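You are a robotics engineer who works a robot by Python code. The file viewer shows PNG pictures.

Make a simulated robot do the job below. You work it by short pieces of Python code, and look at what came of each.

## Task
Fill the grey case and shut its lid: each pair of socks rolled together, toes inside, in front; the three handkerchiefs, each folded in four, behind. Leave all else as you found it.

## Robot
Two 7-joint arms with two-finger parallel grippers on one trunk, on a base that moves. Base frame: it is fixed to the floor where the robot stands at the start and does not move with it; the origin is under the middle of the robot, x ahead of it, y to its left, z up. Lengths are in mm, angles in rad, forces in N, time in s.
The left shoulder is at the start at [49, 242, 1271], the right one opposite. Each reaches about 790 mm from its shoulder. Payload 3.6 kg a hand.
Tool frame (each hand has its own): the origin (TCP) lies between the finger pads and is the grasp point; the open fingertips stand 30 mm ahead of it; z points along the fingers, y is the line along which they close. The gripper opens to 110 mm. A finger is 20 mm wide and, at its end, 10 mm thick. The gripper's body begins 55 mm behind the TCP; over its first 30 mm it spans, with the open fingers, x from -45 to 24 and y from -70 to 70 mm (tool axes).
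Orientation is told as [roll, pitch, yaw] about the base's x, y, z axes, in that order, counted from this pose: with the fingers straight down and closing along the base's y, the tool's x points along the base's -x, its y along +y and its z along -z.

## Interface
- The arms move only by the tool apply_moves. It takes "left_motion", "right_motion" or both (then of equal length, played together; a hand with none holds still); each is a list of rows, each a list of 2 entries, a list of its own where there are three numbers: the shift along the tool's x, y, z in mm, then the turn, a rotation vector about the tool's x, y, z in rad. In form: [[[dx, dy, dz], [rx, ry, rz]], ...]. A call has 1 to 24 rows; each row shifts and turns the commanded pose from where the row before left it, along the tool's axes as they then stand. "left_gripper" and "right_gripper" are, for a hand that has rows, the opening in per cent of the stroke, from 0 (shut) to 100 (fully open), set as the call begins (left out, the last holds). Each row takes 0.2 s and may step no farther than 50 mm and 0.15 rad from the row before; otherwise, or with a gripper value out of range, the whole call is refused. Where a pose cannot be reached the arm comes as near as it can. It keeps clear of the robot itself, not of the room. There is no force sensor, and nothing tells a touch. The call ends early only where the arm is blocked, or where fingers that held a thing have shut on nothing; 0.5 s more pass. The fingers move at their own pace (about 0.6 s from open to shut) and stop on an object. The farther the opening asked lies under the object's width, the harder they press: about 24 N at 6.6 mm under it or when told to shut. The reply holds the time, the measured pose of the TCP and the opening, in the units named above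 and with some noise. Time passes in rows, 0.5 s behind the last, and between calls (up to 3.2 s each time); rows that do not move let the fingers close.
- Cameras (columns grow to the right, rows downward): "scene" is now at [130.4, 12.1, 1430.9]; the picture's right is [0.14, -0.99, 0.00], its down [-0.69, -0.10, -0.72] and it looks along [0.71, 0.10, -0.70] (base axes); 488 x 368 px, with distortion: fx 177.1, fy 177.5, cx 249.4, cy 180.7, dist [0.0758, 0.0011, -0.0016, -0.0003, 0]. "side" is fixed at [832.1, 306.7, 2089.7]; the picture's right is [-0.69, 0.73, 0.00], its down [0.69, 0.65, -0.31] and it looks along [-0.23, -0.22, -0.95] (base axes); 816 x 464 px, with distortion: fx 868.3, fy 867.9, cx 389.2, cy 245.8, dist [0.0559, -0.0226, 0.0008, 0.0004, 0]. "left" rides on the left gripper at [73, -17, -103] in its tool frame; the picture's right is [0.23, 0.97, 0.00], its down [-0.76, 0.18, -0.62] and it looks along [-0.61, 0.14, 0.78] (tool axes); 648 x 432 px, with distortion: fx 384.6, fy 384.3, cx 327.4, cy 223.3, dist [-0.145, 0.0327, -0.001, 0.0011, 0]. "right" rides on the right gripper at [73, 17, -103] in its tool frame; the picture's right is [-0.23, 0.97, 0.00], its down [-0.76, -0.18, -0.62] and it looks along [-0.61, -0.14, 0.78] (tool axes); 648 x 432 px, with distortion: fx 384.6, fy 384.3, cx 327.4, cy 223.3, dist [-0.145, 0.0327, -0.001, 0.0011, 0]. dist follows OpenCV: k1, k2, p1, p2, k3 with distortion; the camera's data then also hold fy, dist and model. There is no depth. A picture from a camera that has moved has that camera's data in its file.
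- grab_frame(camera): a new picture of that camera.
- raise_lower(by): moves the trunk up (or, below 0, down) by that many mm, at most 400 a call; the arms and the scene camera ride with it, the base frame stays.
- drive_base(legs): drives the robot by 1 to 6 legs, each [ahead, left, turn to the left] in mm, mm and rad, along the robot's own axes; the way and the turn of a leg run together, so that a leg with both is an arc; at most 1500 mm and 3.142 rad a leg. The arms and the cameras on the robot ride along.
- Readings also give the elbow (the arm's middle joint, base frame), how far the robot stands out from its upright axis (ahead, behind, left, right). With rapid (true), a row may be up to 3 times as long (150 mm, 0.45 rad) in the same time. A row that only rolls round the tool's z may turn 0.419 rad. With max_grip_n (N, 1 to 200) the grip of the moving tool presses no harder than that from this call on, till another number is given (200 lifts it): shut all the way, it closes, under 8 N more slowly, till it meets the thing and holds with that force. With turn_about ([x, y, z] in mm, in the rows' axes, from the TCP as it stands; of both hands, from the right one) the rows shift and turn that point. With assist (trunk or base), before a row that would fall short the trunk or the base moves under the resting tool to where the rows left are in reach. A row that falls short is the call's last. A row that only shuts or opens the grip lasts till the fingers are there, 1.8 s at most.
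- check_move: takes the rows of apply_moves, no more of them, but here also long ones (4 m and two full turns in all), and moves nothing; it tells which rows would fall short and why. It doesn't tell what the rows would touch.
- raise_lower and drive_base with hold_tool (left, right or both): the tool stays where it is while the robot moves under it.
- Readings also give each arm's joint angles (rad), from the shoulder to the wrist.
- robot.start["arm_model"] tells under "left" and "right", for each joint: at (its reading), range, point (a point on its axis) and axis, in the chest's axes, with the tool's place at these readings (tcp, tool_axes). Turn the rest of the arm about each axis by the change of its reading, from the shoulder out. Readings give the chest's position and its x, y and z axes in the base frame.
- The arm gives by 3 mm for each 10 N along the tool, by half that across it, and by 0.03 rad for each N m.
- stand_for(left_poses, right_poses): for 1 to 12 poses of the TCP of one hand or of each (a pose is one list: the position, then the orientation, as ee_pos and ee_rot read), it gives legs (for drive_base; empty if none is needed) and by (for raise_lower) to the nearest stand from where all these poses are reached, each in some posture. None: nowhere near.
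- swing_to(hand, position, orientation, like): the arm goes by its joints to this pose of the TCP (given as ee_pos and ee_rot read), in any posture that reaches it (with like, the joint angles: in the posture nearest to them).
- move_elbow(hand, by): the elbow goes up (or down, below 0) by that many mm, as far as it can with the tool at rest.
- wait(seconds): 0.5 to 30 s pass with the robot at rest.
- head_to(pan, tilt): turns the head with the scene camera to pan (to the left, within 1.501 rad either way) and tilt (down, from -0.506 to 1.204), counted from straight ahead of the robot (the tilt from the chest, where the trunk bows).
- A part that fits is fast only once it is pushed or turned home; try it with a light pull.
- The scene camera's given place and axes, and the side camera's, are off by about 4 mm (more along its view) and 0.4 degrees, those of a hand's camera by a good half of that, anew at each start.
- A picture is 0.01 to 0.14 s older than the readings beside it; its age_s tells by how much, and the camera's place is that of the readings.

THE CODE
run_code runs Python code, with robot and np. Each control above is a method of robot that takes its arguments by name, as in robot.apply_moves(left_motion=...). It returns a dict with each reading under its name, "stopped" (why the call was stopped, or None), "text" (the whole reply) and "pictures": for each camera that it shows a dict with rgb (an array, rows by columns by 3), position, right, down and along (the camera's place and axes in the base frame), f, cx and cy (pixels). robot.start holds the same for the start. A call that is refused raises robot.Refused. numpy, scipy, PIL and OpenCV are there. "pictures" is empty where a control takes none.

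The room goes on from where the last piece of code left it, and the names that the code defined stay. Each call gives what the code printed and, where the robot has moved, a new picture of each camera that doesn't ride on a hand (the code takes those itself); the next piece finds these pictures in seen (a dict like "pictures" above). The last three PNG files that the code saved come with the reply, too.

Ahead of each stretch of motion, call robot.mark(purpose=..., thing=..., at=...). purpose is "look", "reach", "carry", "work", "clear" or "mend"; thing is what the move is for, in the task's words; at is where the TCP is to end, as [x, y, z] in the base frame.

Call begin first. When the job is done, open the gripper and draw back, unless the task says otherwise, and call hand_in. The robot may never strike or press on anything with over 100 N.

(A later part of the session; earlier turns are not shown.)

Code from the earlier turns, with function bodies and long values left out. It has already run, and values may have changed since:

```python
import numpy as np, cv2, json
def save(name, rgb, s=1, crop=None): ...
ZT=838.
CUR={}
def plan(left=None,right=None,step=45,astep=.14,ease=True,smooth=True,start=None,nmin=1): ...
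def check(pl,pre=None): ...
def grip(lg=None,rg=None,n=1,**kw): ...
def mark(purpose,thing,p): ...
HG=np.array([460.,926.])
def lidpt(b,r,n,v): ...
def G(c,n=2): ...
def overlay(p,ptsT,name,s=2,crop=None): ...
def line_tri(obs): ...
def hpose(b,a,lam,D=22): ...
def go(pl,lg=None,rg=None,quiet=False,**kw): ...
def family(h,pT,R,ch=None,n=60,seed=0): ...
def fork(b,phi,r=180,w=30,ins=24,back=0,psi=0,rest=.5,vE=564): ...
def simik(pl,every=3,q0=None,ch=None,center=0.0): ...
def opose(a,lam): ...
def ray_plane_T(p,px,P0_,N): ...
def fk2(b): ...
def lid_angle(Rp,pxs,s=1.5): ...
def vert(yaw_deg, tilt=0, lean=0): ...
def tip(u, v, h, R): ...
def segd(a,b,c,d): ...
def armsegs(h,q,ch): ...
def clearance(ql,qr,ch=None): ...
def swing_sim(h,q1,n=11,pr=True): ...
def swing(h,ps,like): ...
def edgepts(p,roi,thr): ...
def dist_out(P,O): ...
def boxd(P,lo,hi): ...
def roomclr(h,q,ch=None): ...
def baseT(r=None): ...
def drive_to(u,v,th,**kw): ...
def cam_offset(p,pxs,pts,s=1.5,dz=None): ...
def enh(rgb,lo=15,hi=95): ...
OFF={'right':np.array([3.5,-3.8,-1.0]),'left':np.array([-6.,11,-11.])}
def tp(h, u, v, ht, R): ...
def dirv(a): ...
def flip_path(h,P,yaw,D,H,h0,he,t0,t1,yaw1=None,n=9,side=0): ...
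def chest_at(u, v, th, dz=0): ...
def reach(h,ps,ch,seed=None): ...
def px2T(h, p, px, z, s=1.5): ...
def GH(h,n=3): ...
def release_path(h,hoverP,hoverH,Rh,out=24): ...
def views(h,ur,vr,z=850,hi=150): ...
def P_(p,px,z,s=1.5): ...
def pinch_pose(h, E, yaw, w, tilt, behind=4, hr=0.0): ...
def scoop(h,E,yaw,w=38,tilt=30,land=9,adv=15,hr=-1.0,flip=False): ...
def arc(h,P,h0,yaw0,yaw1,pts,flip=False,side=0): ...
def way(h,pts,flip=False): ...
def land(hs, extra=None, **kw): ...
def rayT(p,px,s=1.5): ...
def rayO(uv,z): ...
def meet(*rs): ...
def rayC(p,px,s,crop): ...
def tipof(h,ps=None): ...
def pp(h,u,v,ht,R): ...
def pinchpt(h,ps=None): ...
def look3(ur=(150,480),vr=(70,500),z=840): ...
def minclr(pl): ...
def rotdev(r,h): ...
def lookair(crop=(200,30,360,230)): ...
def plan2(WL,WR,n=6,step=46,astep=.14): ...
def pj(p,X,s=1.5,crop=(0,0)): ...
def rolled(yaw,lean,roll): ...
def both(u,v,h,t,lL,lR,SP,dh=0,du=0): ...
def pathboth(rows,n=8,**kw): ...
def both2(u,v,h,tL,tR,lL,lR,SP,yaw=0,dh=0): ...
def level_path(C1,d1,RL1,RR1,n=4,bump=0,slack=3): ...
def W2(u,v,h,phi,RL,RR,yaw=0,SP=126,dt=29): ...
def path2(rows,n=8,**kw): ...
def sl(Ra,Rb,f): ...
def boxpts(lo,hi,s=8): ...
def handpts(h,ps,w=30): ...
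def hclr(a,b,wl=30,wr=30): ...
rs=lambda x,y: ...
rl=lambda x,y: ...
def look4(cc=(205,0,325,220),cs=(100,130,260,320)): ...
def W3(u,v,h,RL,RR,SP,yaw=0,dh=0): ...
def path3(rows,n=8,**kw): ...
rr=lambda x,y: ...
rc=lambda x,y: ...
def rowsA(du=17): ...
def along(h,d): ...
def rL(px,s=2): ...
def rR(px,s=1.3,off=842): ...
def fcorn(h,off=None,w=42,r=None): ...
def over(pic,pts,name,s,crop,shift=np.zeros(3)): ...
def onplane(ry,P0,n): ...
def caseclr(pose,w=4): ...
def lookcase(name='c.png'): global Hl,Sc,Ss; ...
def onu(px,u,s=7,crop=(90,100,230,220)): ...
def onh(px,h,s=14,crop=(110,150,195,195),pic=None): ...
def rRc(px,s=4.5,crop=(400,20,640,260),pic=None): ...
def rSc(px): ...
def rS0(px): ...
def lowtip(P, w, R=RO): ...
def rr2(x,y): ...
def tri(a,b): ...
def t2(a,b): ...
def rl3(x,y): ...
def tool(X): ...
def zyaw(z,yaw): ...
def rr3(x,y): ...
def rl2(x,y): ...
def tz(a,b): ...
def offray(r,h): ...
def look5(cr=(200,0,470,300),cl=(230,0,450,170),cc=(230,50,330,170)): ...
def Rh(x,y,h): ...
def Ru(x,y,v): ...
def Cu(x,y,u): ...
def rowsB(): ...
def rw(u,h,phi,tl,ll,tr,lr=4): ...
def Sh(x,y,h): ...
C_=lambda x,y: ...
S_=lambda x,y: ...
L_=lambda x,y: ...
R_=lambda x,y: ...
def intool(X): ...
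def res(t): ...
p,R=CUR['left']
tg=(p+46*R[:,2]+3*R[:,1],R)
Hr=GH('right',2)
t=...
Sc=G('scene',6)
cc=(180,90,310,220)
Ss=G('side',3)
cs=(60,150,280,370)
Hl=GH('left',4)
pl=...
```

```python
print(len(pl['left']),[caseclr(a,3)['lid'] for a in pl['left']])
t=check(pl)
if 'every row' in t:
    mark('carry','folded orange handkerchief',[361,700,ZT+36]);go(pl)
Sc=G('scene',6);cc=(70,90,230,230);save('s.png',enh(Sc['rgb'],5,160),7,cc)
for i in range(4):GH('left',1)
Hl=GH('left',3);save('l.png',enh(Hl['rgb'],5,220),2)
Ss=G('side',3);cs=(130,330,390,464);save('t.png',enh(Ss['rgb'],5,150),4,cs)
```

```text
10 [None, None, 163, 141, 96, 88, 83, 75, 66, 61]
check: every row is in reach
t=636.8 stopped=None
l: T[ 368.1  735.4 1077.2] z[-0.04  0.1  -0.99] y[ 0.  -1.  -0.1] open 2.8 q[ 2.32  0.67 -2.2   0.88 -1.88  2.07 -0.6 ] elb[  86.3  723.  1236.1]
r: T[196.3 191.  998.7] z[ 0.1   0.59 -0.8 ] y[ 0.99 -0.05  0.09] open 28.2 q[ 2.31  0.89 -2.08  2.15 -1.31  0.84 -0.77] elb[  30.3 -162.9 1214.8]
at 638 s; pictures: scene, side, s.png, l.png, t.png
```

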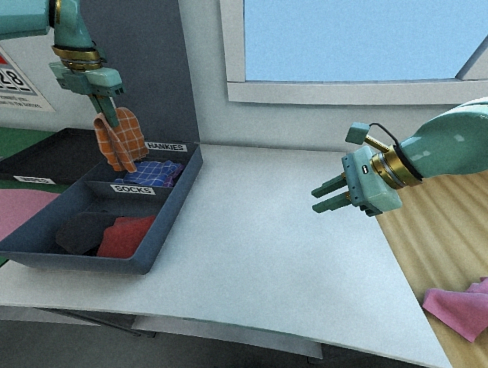

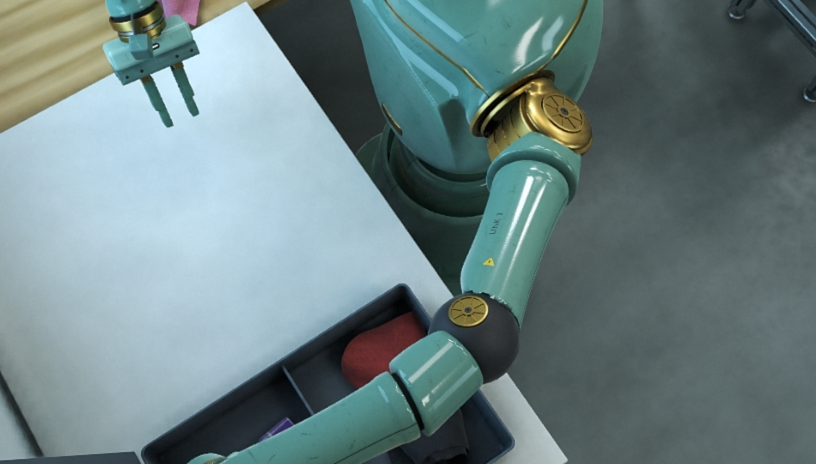

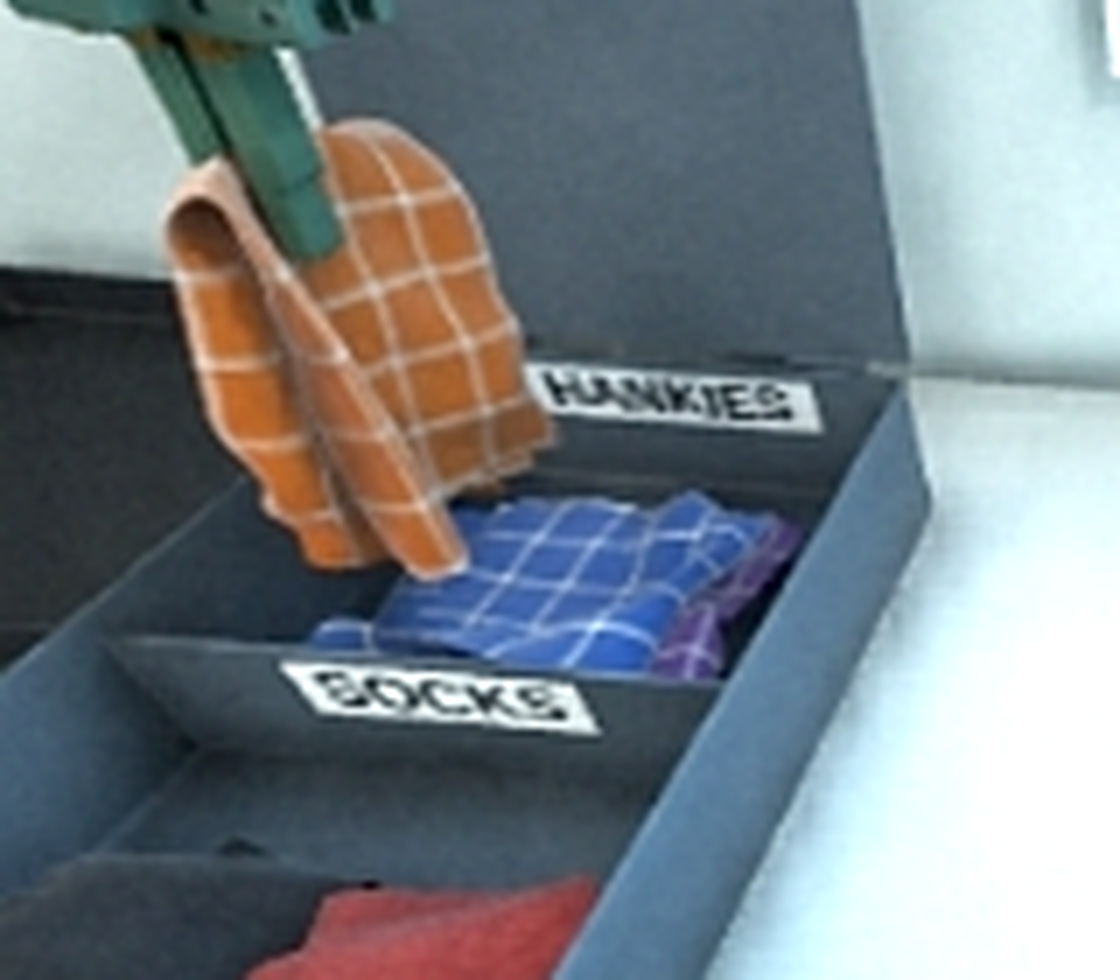

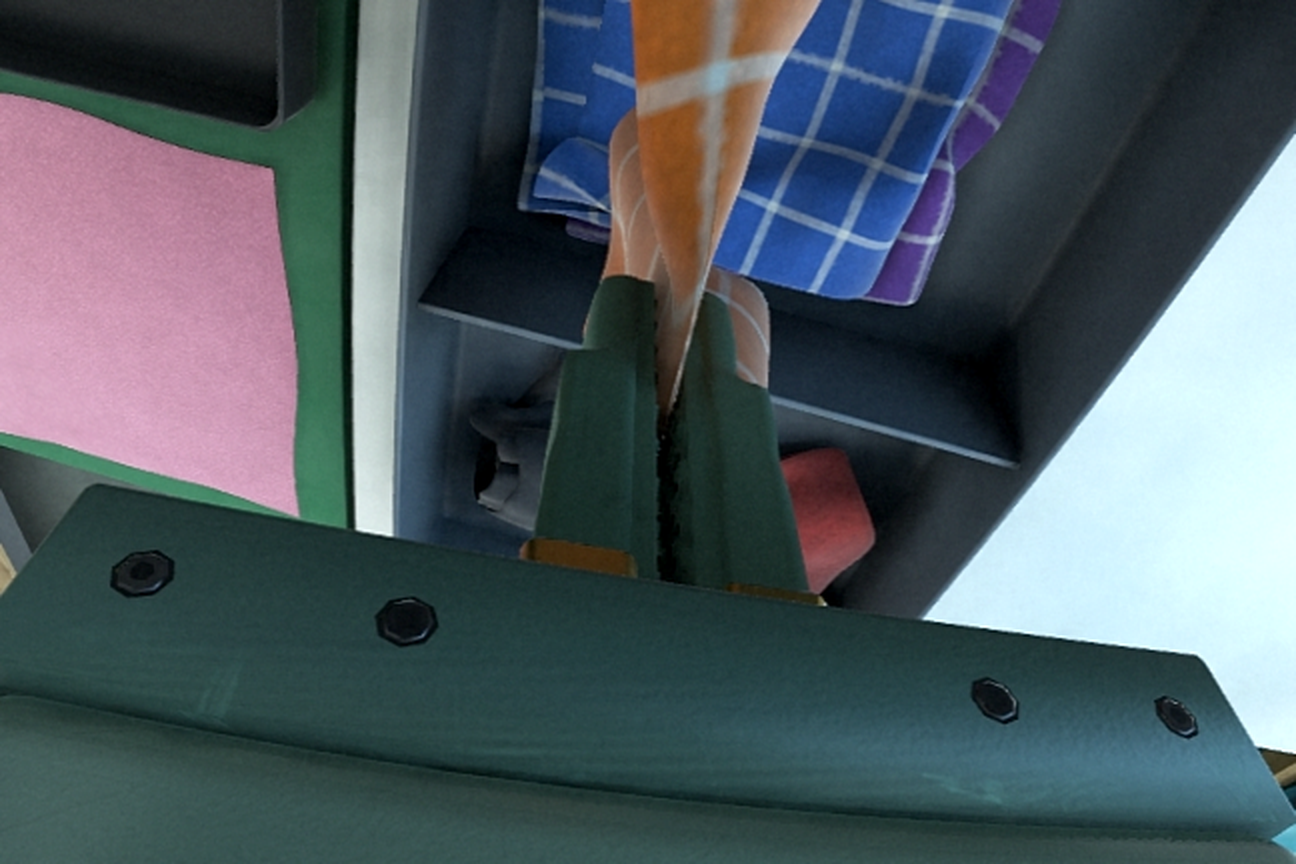

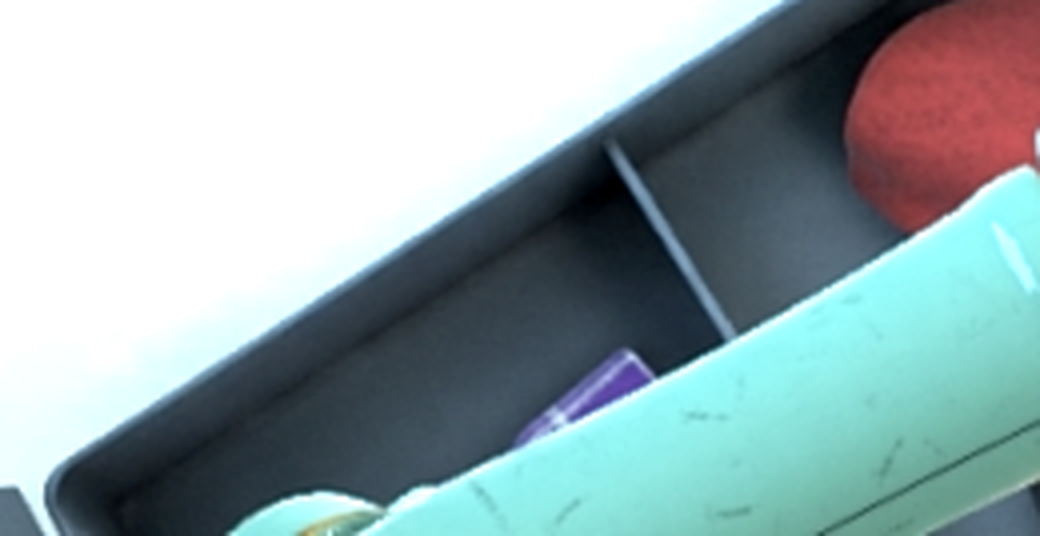

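```python
C_=lambda x,y:rayC(Sc,(x,y),7,cc)
for p,u in(((440,578),283),((330,570),290),((555,440),430),((490,490),405),((185,205),285),((312,262),360)):print(p,Cu(*p,u),Cu(*p,u+10))
def lp(u,v,h,tl,ln=-2):return tp('left',u,v,h,vert(270,tl,ln))
pl=plan(left=[lp(362,776,162,-8),lp(363,802,142,-8),lp(363,792,127,-9),lp(363,757,117,-10),lp(363,735,106,-11)],step=22)
print(len(pl['left']));print([min(caseclr(a,3).values()) for a in pl['left']])
t=check(pl)
```

```text
(440, 578) [283.  693.7 101.7] [293.  704.6  91.7]
(330, 570) [290.  746.9  94.1] [300.  759.1  84.1]
(555, 440) [430.  742.2  61.3] [440.  750.8  53.5]
(490, 490) [405.  768.8  45.7] [415.  778.5  37.1]
(185, 205) [285.  698.6 254.5] [295.  709.6 249. ]
(312, 262) [360.  744.4 193.6] [370.  754.5 187.7]
9
[58, 53, 48, 45, 41, 39, 38, 36, 35]
check: every row is in reach
at 638 s; pictures: scene, side
```

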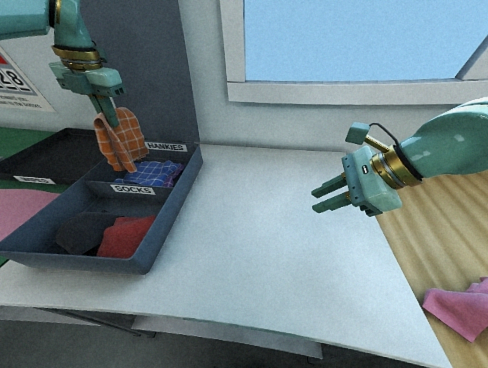

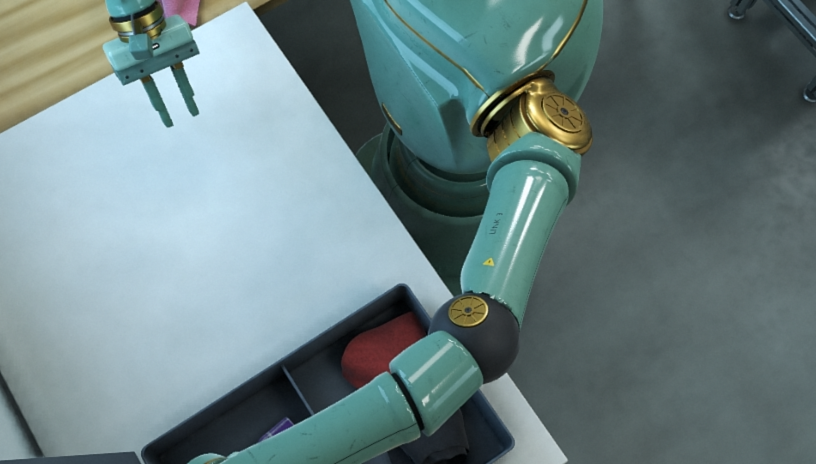

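```python
def lp(u,v,h,tl,ln=-2,yw=262):return tp('left',u,v,h,vert(yw,tl,ln))
pl=plan(left=[lp(362,778,166,-8,-2,265),lp(363,806,145,-8),lp(363,796,129,-9),lp(363,760,118,-10),lp(363,738,107,-11)],step=22)
print(len(pl['left']));print([min(caseclr(a,3).values()) for a in pl['left']])
t=check(pl)
if 'every row' in t:go(pl)
Sc=G('scene',6);cc=(70,90,230,230);save('s.png',enh(Sc['rgb'],5,160),7,cc)
for i in range(4):GH('left',1)
Hl=GH('left',3);save('l.png',enh(Hl['rgb'],5,220),2)
```

```text
9
[58, 53, 49, 46, 41, 39, 38, 37, 36]
check: every row is in reach
t=640.3 stopped=None
l: T[370.6 721.1 982.8] z[-0.01  0.18 -0.98] y[-0.13 -0.97 -0.18] open 2.8 q[ 2.18  0.75 -2.15  1.12 -1.92  1.82 -0.4 ] elb[  89.4  740.3 1198. ]
r: T[196.2 191.2 998.7] z[ 0.1   0.59 -0.8 ] y[ 0.99 -0.05  0.09] open 28.2 q[ 2.31  0.89 -2.08  2.15 -1.31  0.84 -0.77] elb[  30.3 -162.9 1214.8]
  dev left [ 0.4 -1.1 -2.1] 0.011
at 640 s; pictures: scene, side, s.png, l.png
```

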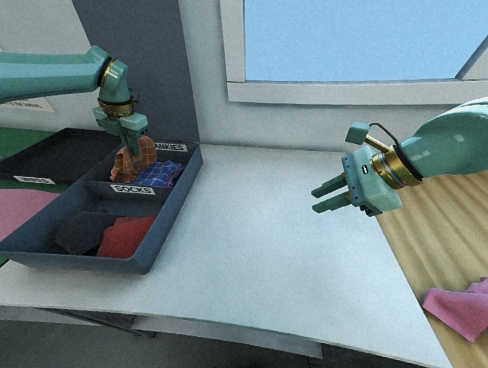

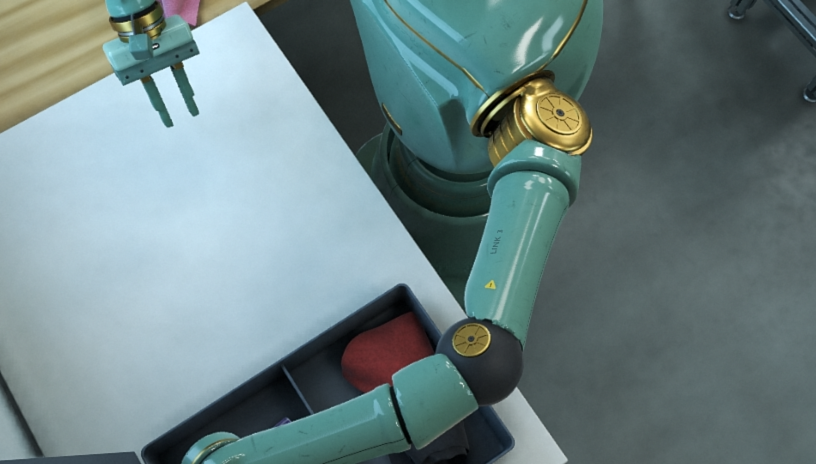

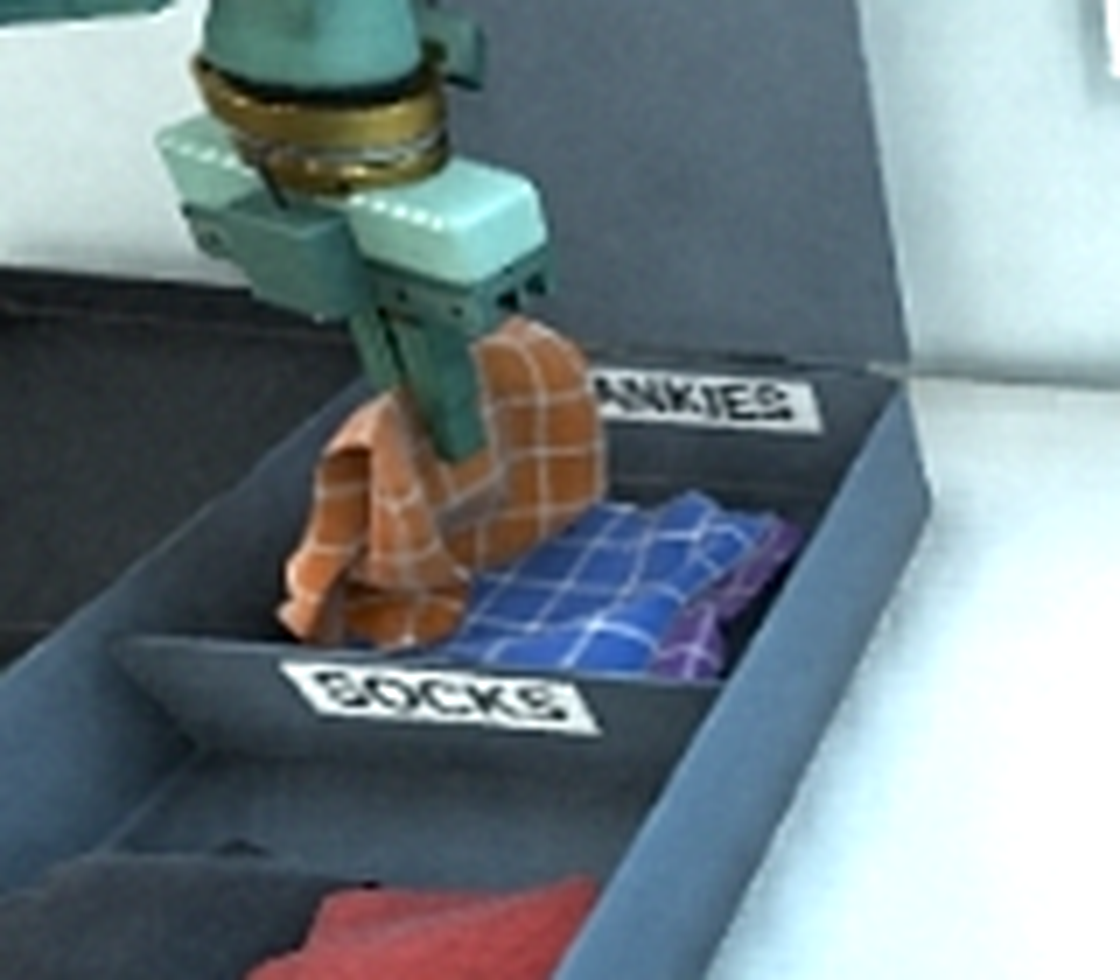

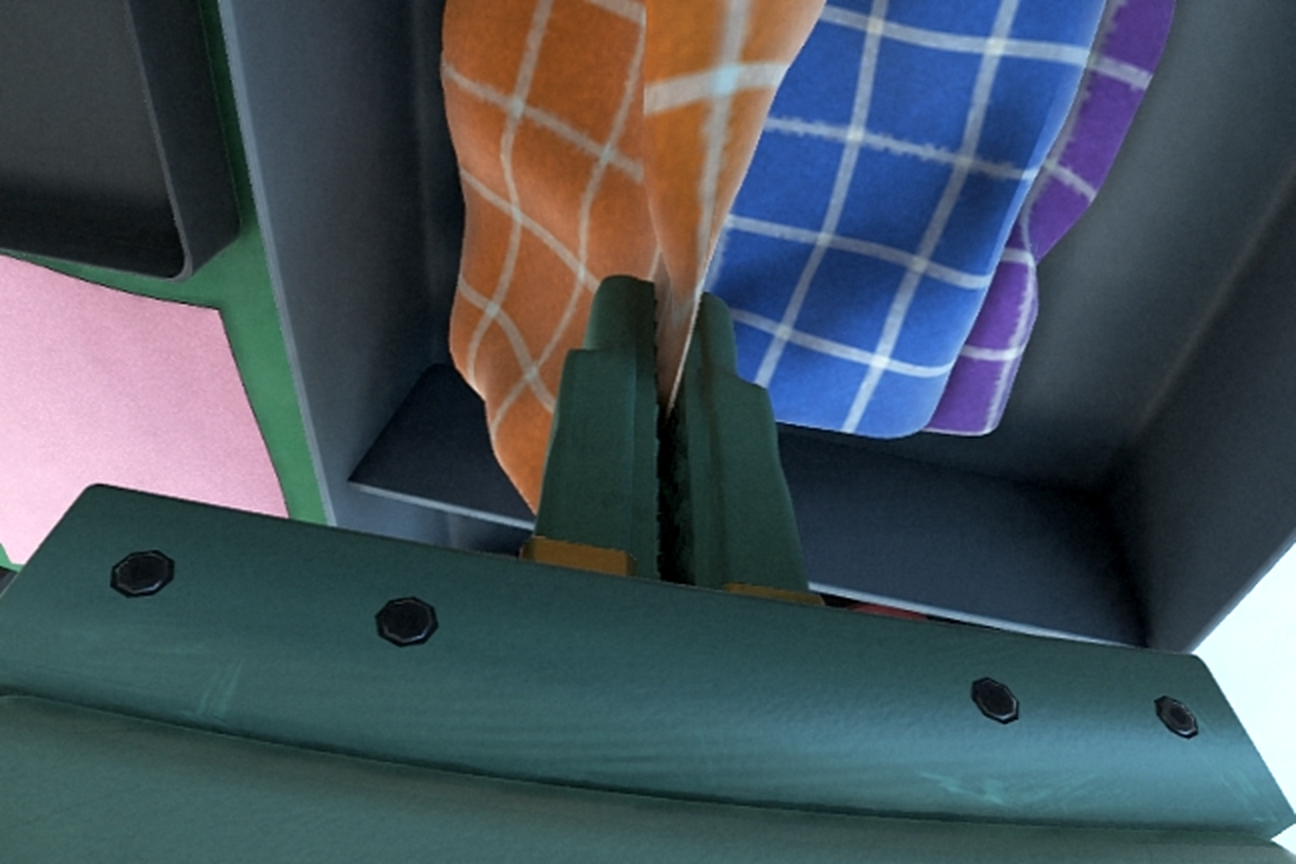

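```python
Sc=G('scene',10);cc=(100,125,170,195);save('s.png',enh(Sc['rgb'],5,150),14,cc)
C_=lambda x,y:rayC(Sc,(x,y),14,cc)
Hr=GH('right',3);save('r.png',enh(Hr['rgb'],5,200),2)
```

```text
at 640 s; pictures: s.png, r.png
```

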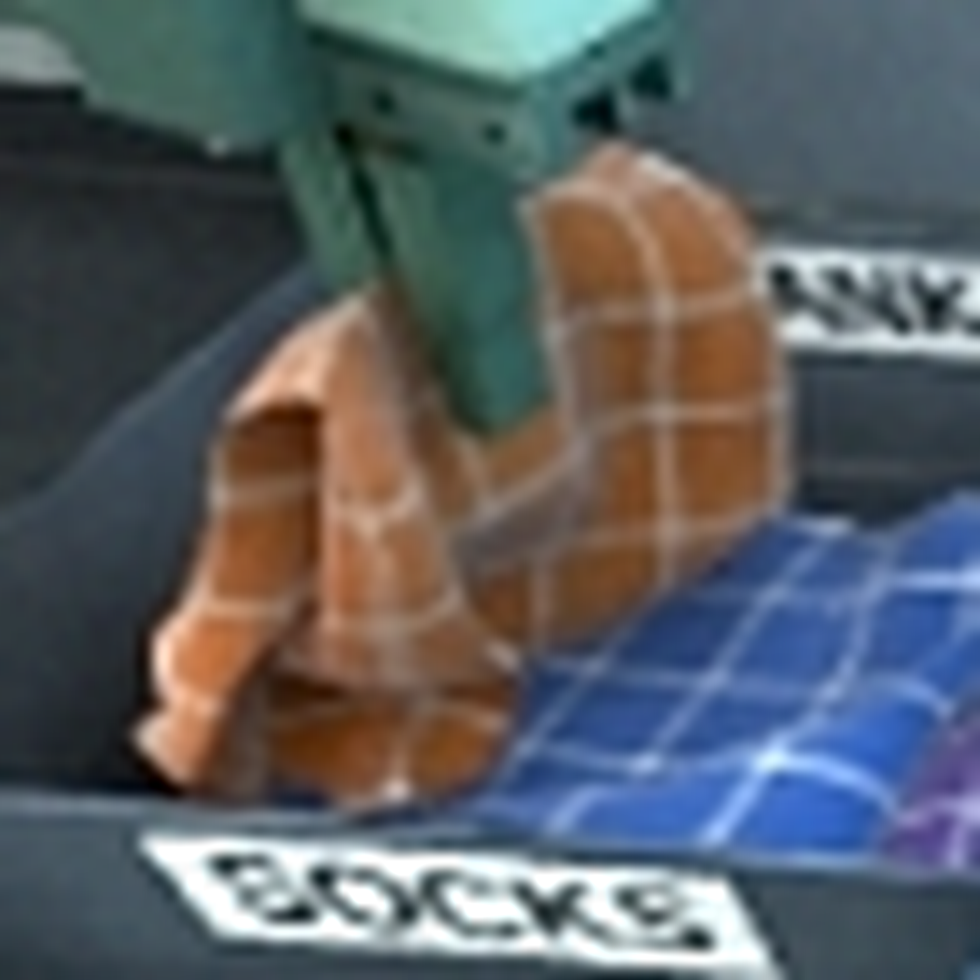

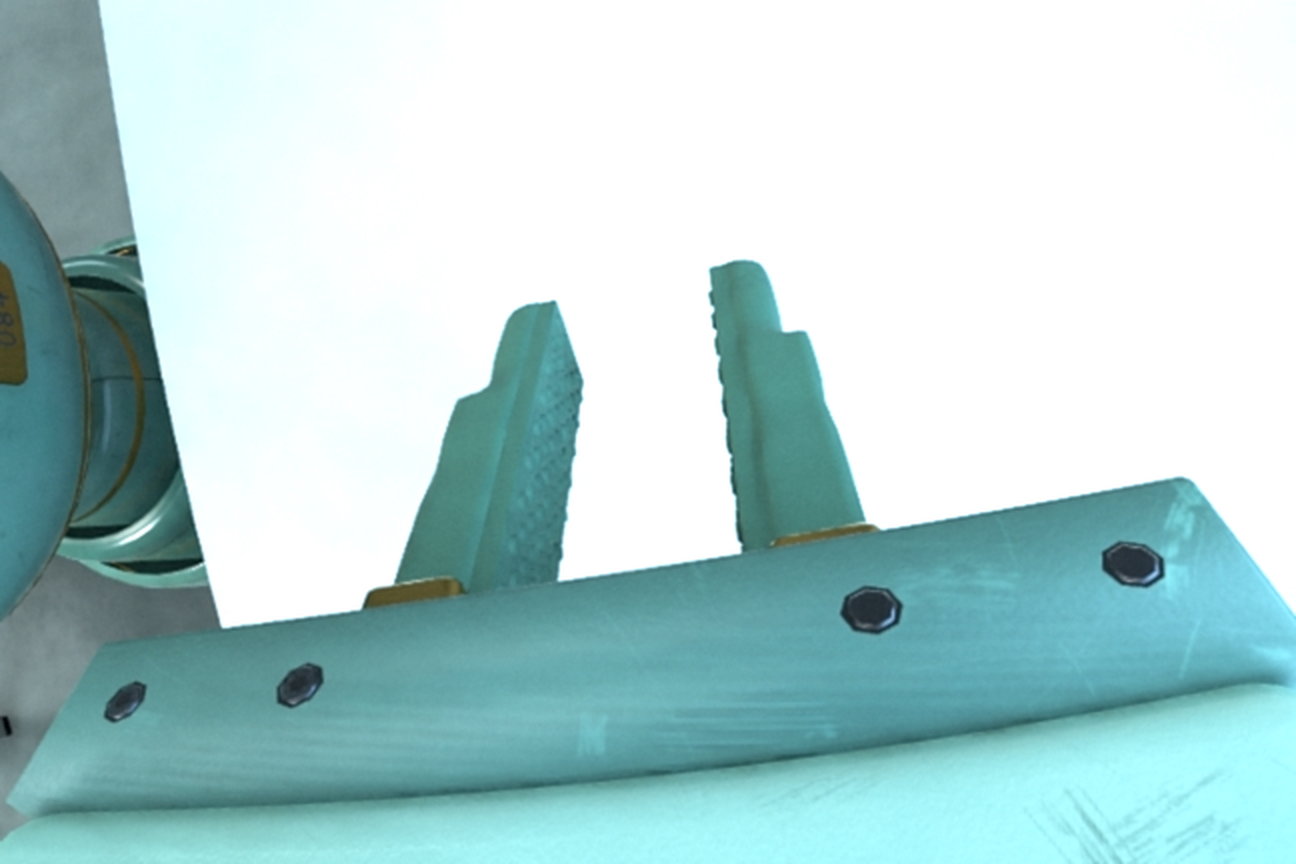

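```python
def Ch(x,y,h):
    o,d=C_(x,y);s=(ZT+h-o[2])/d[2];return (o+s*d-[0,0,ZT]).round(1)
print(Ch(395,795,14),Ch(520,680,30),Ch(190,785,20),Ch(780,515,14))
pl=plan(left=[lp(363,712,106,-13,-3,266),lp(363,688,101,-15,-3,270)],step=16)
print(len(pl['left']));print([caseclr(a,3) for a in pl['left']][-1])
t=check(pl)
if 'every row' in t:go(pl)
Sc=G('scene',10);cc=(100,125,190,200);save('s.png',enh(Sc['rgb'],5,150),12,cc)
for i in range(4):GH('left',1)
Hl=GH('left',3);save('l.png',enh(Hl['rgb'],5,220),2)
```

```text
[325.4 777.6  14. ] [351.7 755.4  30. ] [318.  818.2  20. ] [438.9 742.2  14. ]
5
{'R': 83, 'L': 130, 'D': 91, 'B': 98, 'lid': 31}
check: every row is in reach
t=642.7 stopped=None
l: T[372.2 669.8 977.4] z[-0.05  0.26 -0.97] y[-0.   -0.97 -0.26] open 2.8 q[ 2.16  0.63 -2.15  1.15 -1.96  1.88 -0.16] elb[ 109.3  710.2 1201. ]
r: T[196.1 191.  998.9] z[ 0.1   0.59 -0.8 ] y[ 0.99 -0.05  0.09] open 28.2 q[ 2.31  0.89 -2.08  2.15 -1.31  0.84 -0.77] elb[  30.3 -162.9 1214.8]
at 643 s; pictures: scene, side, s.png, l.png
```

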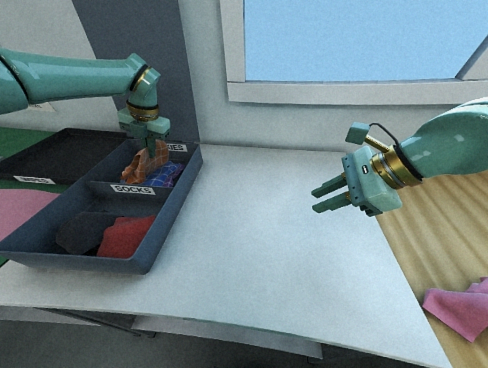

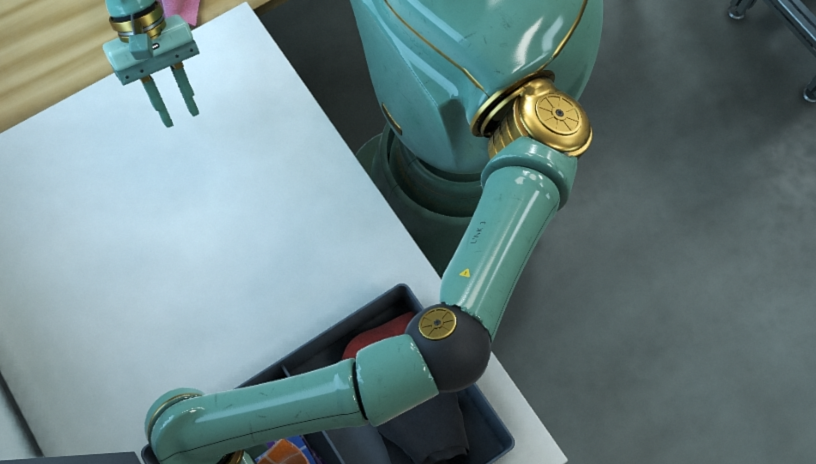

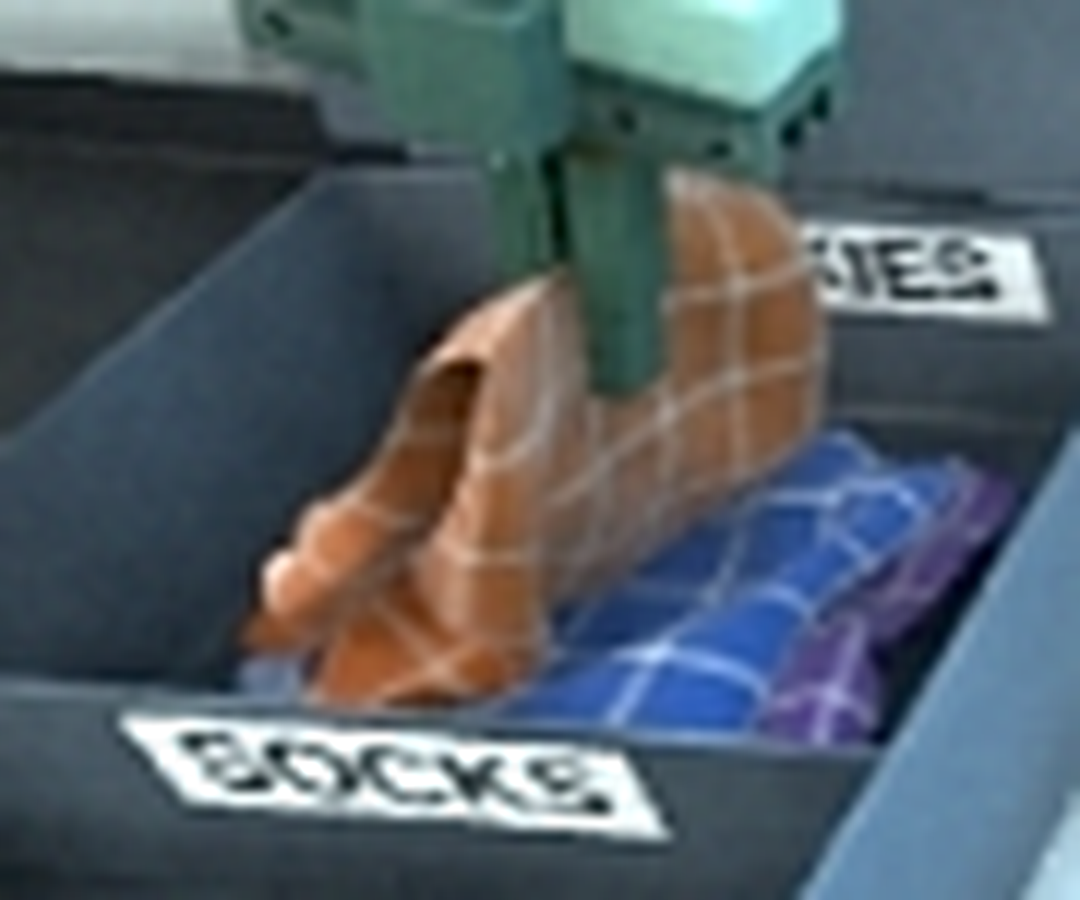

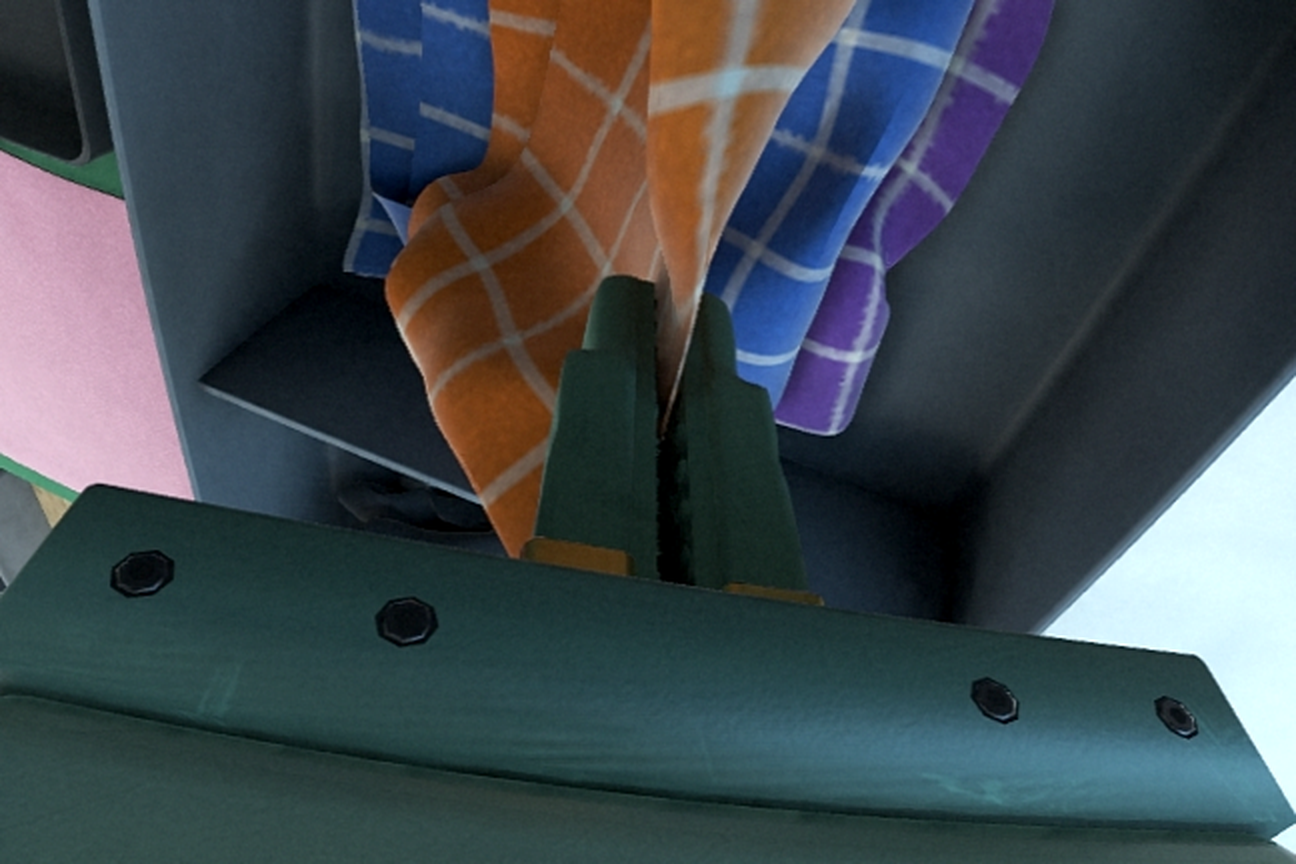

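```python
pl=plan(left=[lp(362,675,80,-15,-2,270),lp(361,666,57,-15,-1,270),lp(361,662,38,-15,0,270)],step=16)
print(len(pl['left']));print([caseclr(a,30) for a in pl['left']][-1])
t=check(pl)
if 'every row' in t and min(caseclr(pl['left'][-1],30).values())>10:go(pl)
Sc=G('scene',10);cc=(100,125,200,200);save('s.png',enh(Sc['rgb'],5,150),11,cc)
for i in range(4):GH('left',1)
Hl=GH('left',3);save('l.png',enh(Hl['rgb'],5,220),2)
```

```text
6
{'R': 16, 'L': 131, 'D': 57, 'B': 66, 'lid': 25}
check: every row is in reach
t=644.6 stopped=None
l: T[368.3 643.2 913.7] z[-0.    0.26 -0.97] y[ 0.   -0.97 -0.26] open 2.8 q[ 2.04  0.65 -2.09  1.27 -2.01  1.72  0.07] elb[ 114.3  714.5 1169.8]
r: T[196.1 191.  998.9] z[ 0.1   0.59 -0.8 ] y[ 0.99 -0.05  0.09] open 28.2 q[ 2.31  0.89 -2.08  2.15 -1.31  0.84 -0.77] elb[  30.3 -162.9 1214.8]
  dev left [ 0.3 -1.  -1.8] 0.004
at 645 s; pictures: scene, side, s.png, l.png
```

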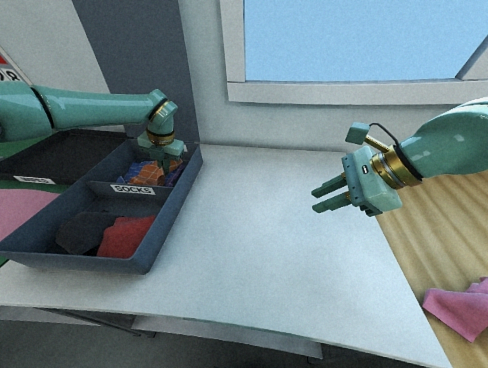

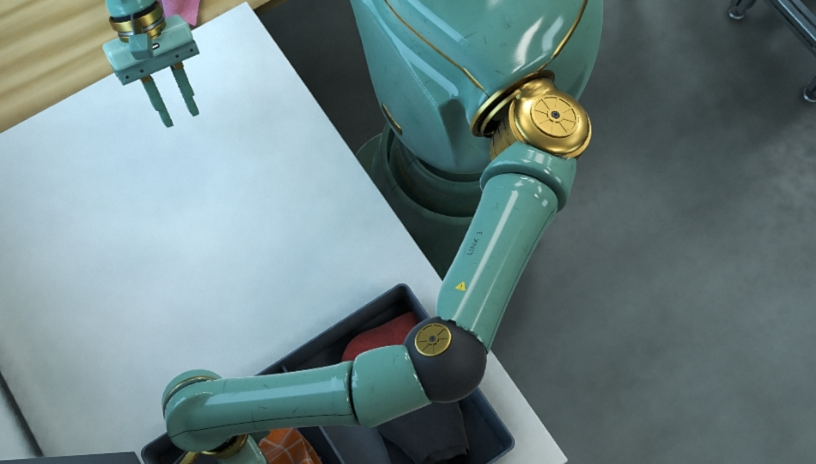

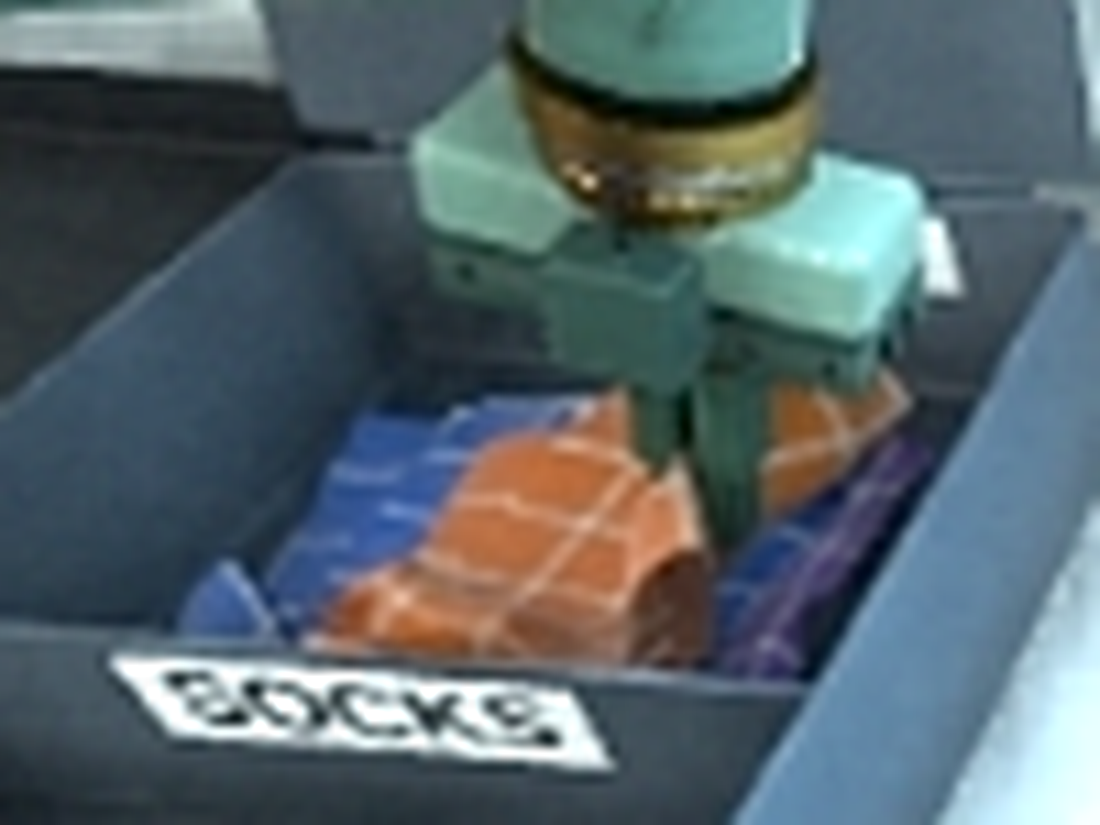

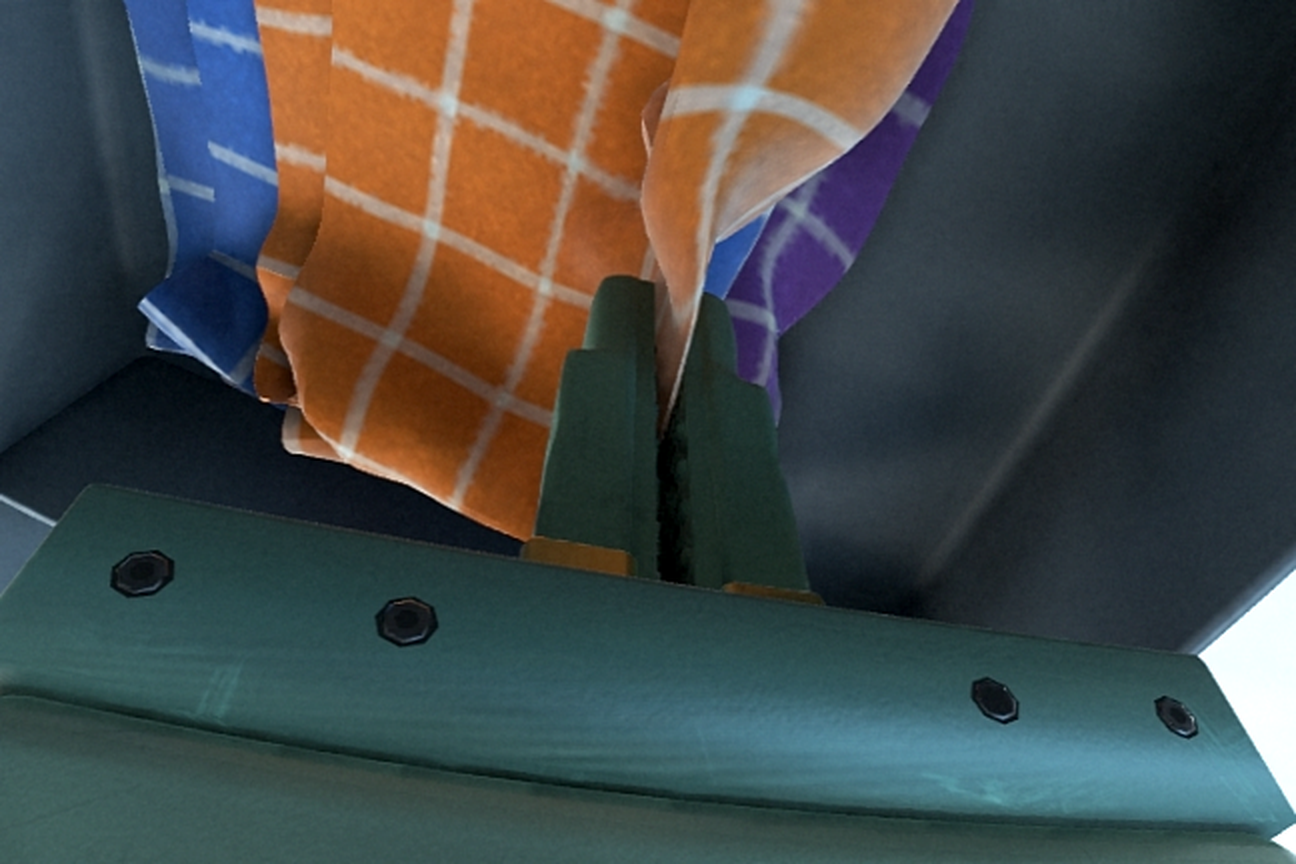

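```python
mark('clear','folded orange handkerchief',[345,640,ZT+190])
grip(lg=26,quiet=True)
pl=plan(left=[lp(361,654,58,-15,0,270),lp(360,636,82,-15,1,270),lp(355,630,125,-12,3,270),lp(345,655,190,-4,8,270)],step=28)
print([min(caseclr(a,26).values()) for a in pl['left']])
t=check(pl)
if 'every row' in t:go(pl)
Sc=G('scene',10);cc=(100,125,200,200);save('s.png',enh(Sc['rgb'],5,150),11,cc)
for i in range(4):GH('left',1)
Hl=GH('left',3);save('l.png',enh(Hl['rgb'],5,220),2)
```

```text
[28, 35, 41, 53, 77, 91, 98]
check: every row is in reach
t=647.3 stopped=None
l: T[ 347.6  642.8 1067. ] z[ 0.14  0.06 -0.99] y[ 0.   -1.   -0.07] open 25.8 q[ 2.34  0.82 -2.    1.42 -1.93  1.86 -0.04] elb[  60.6  757.  1229.9]
r: T[196.1 190.9 998.9] z[ 0.1   0.59 -0.8 ] y[ 0.99 -0.05  0.09] open 28.2 q[ 2.31  0.89 -2.08  2.15 -1.31  0.84 -0.77] elb[  30.3 -164.  1213.9]
at 647 s; pictures: scene, side, s.png, l.png
```

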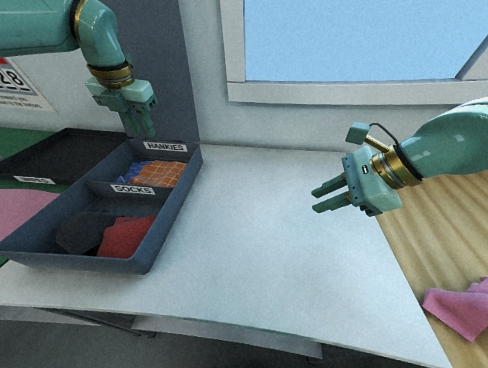

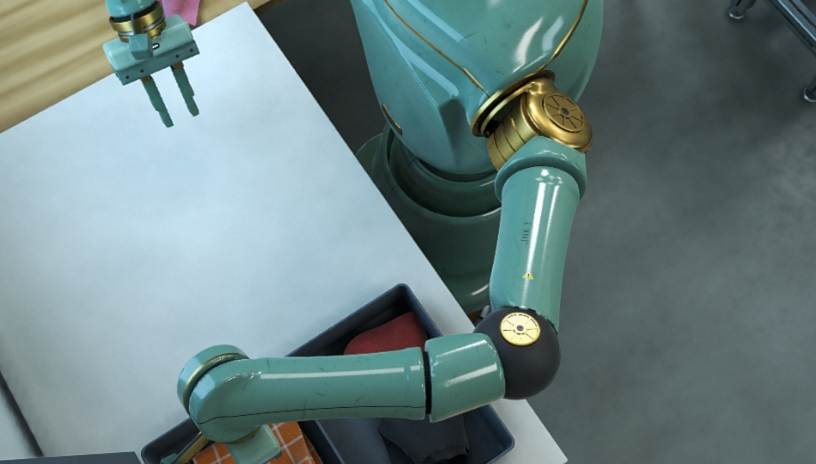

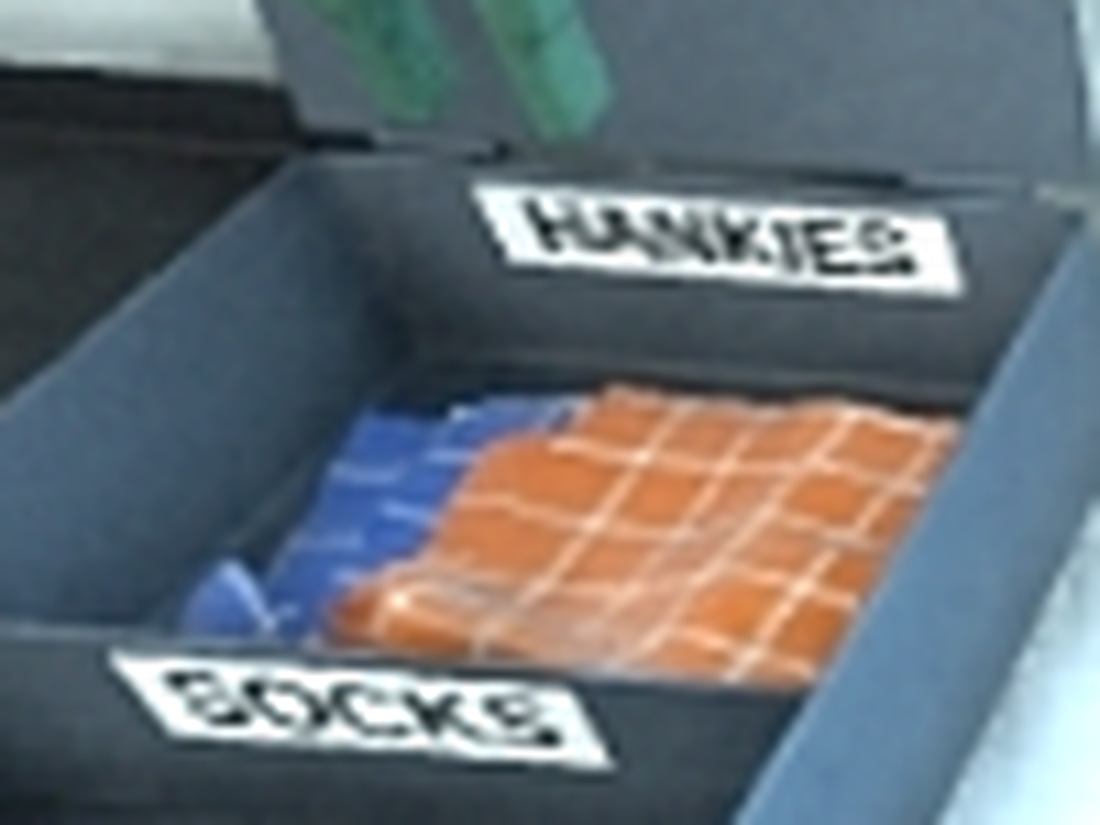

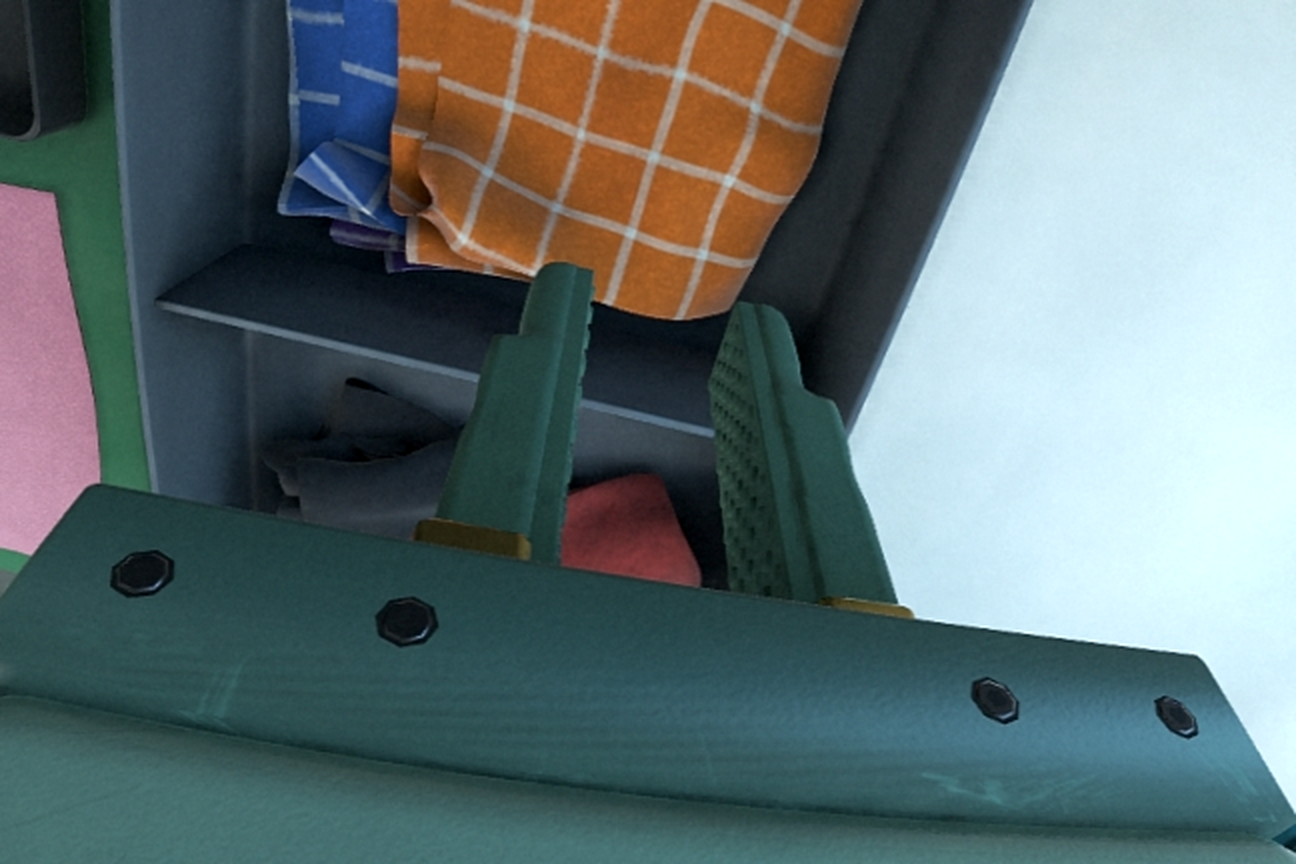

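```python
print(HG)
Sc=G('scene',6);save('s.png',enh(Sc['rgb'],5,200),3)
```

```text
[470. 923.]
at 647 s; pictures: s.png
```

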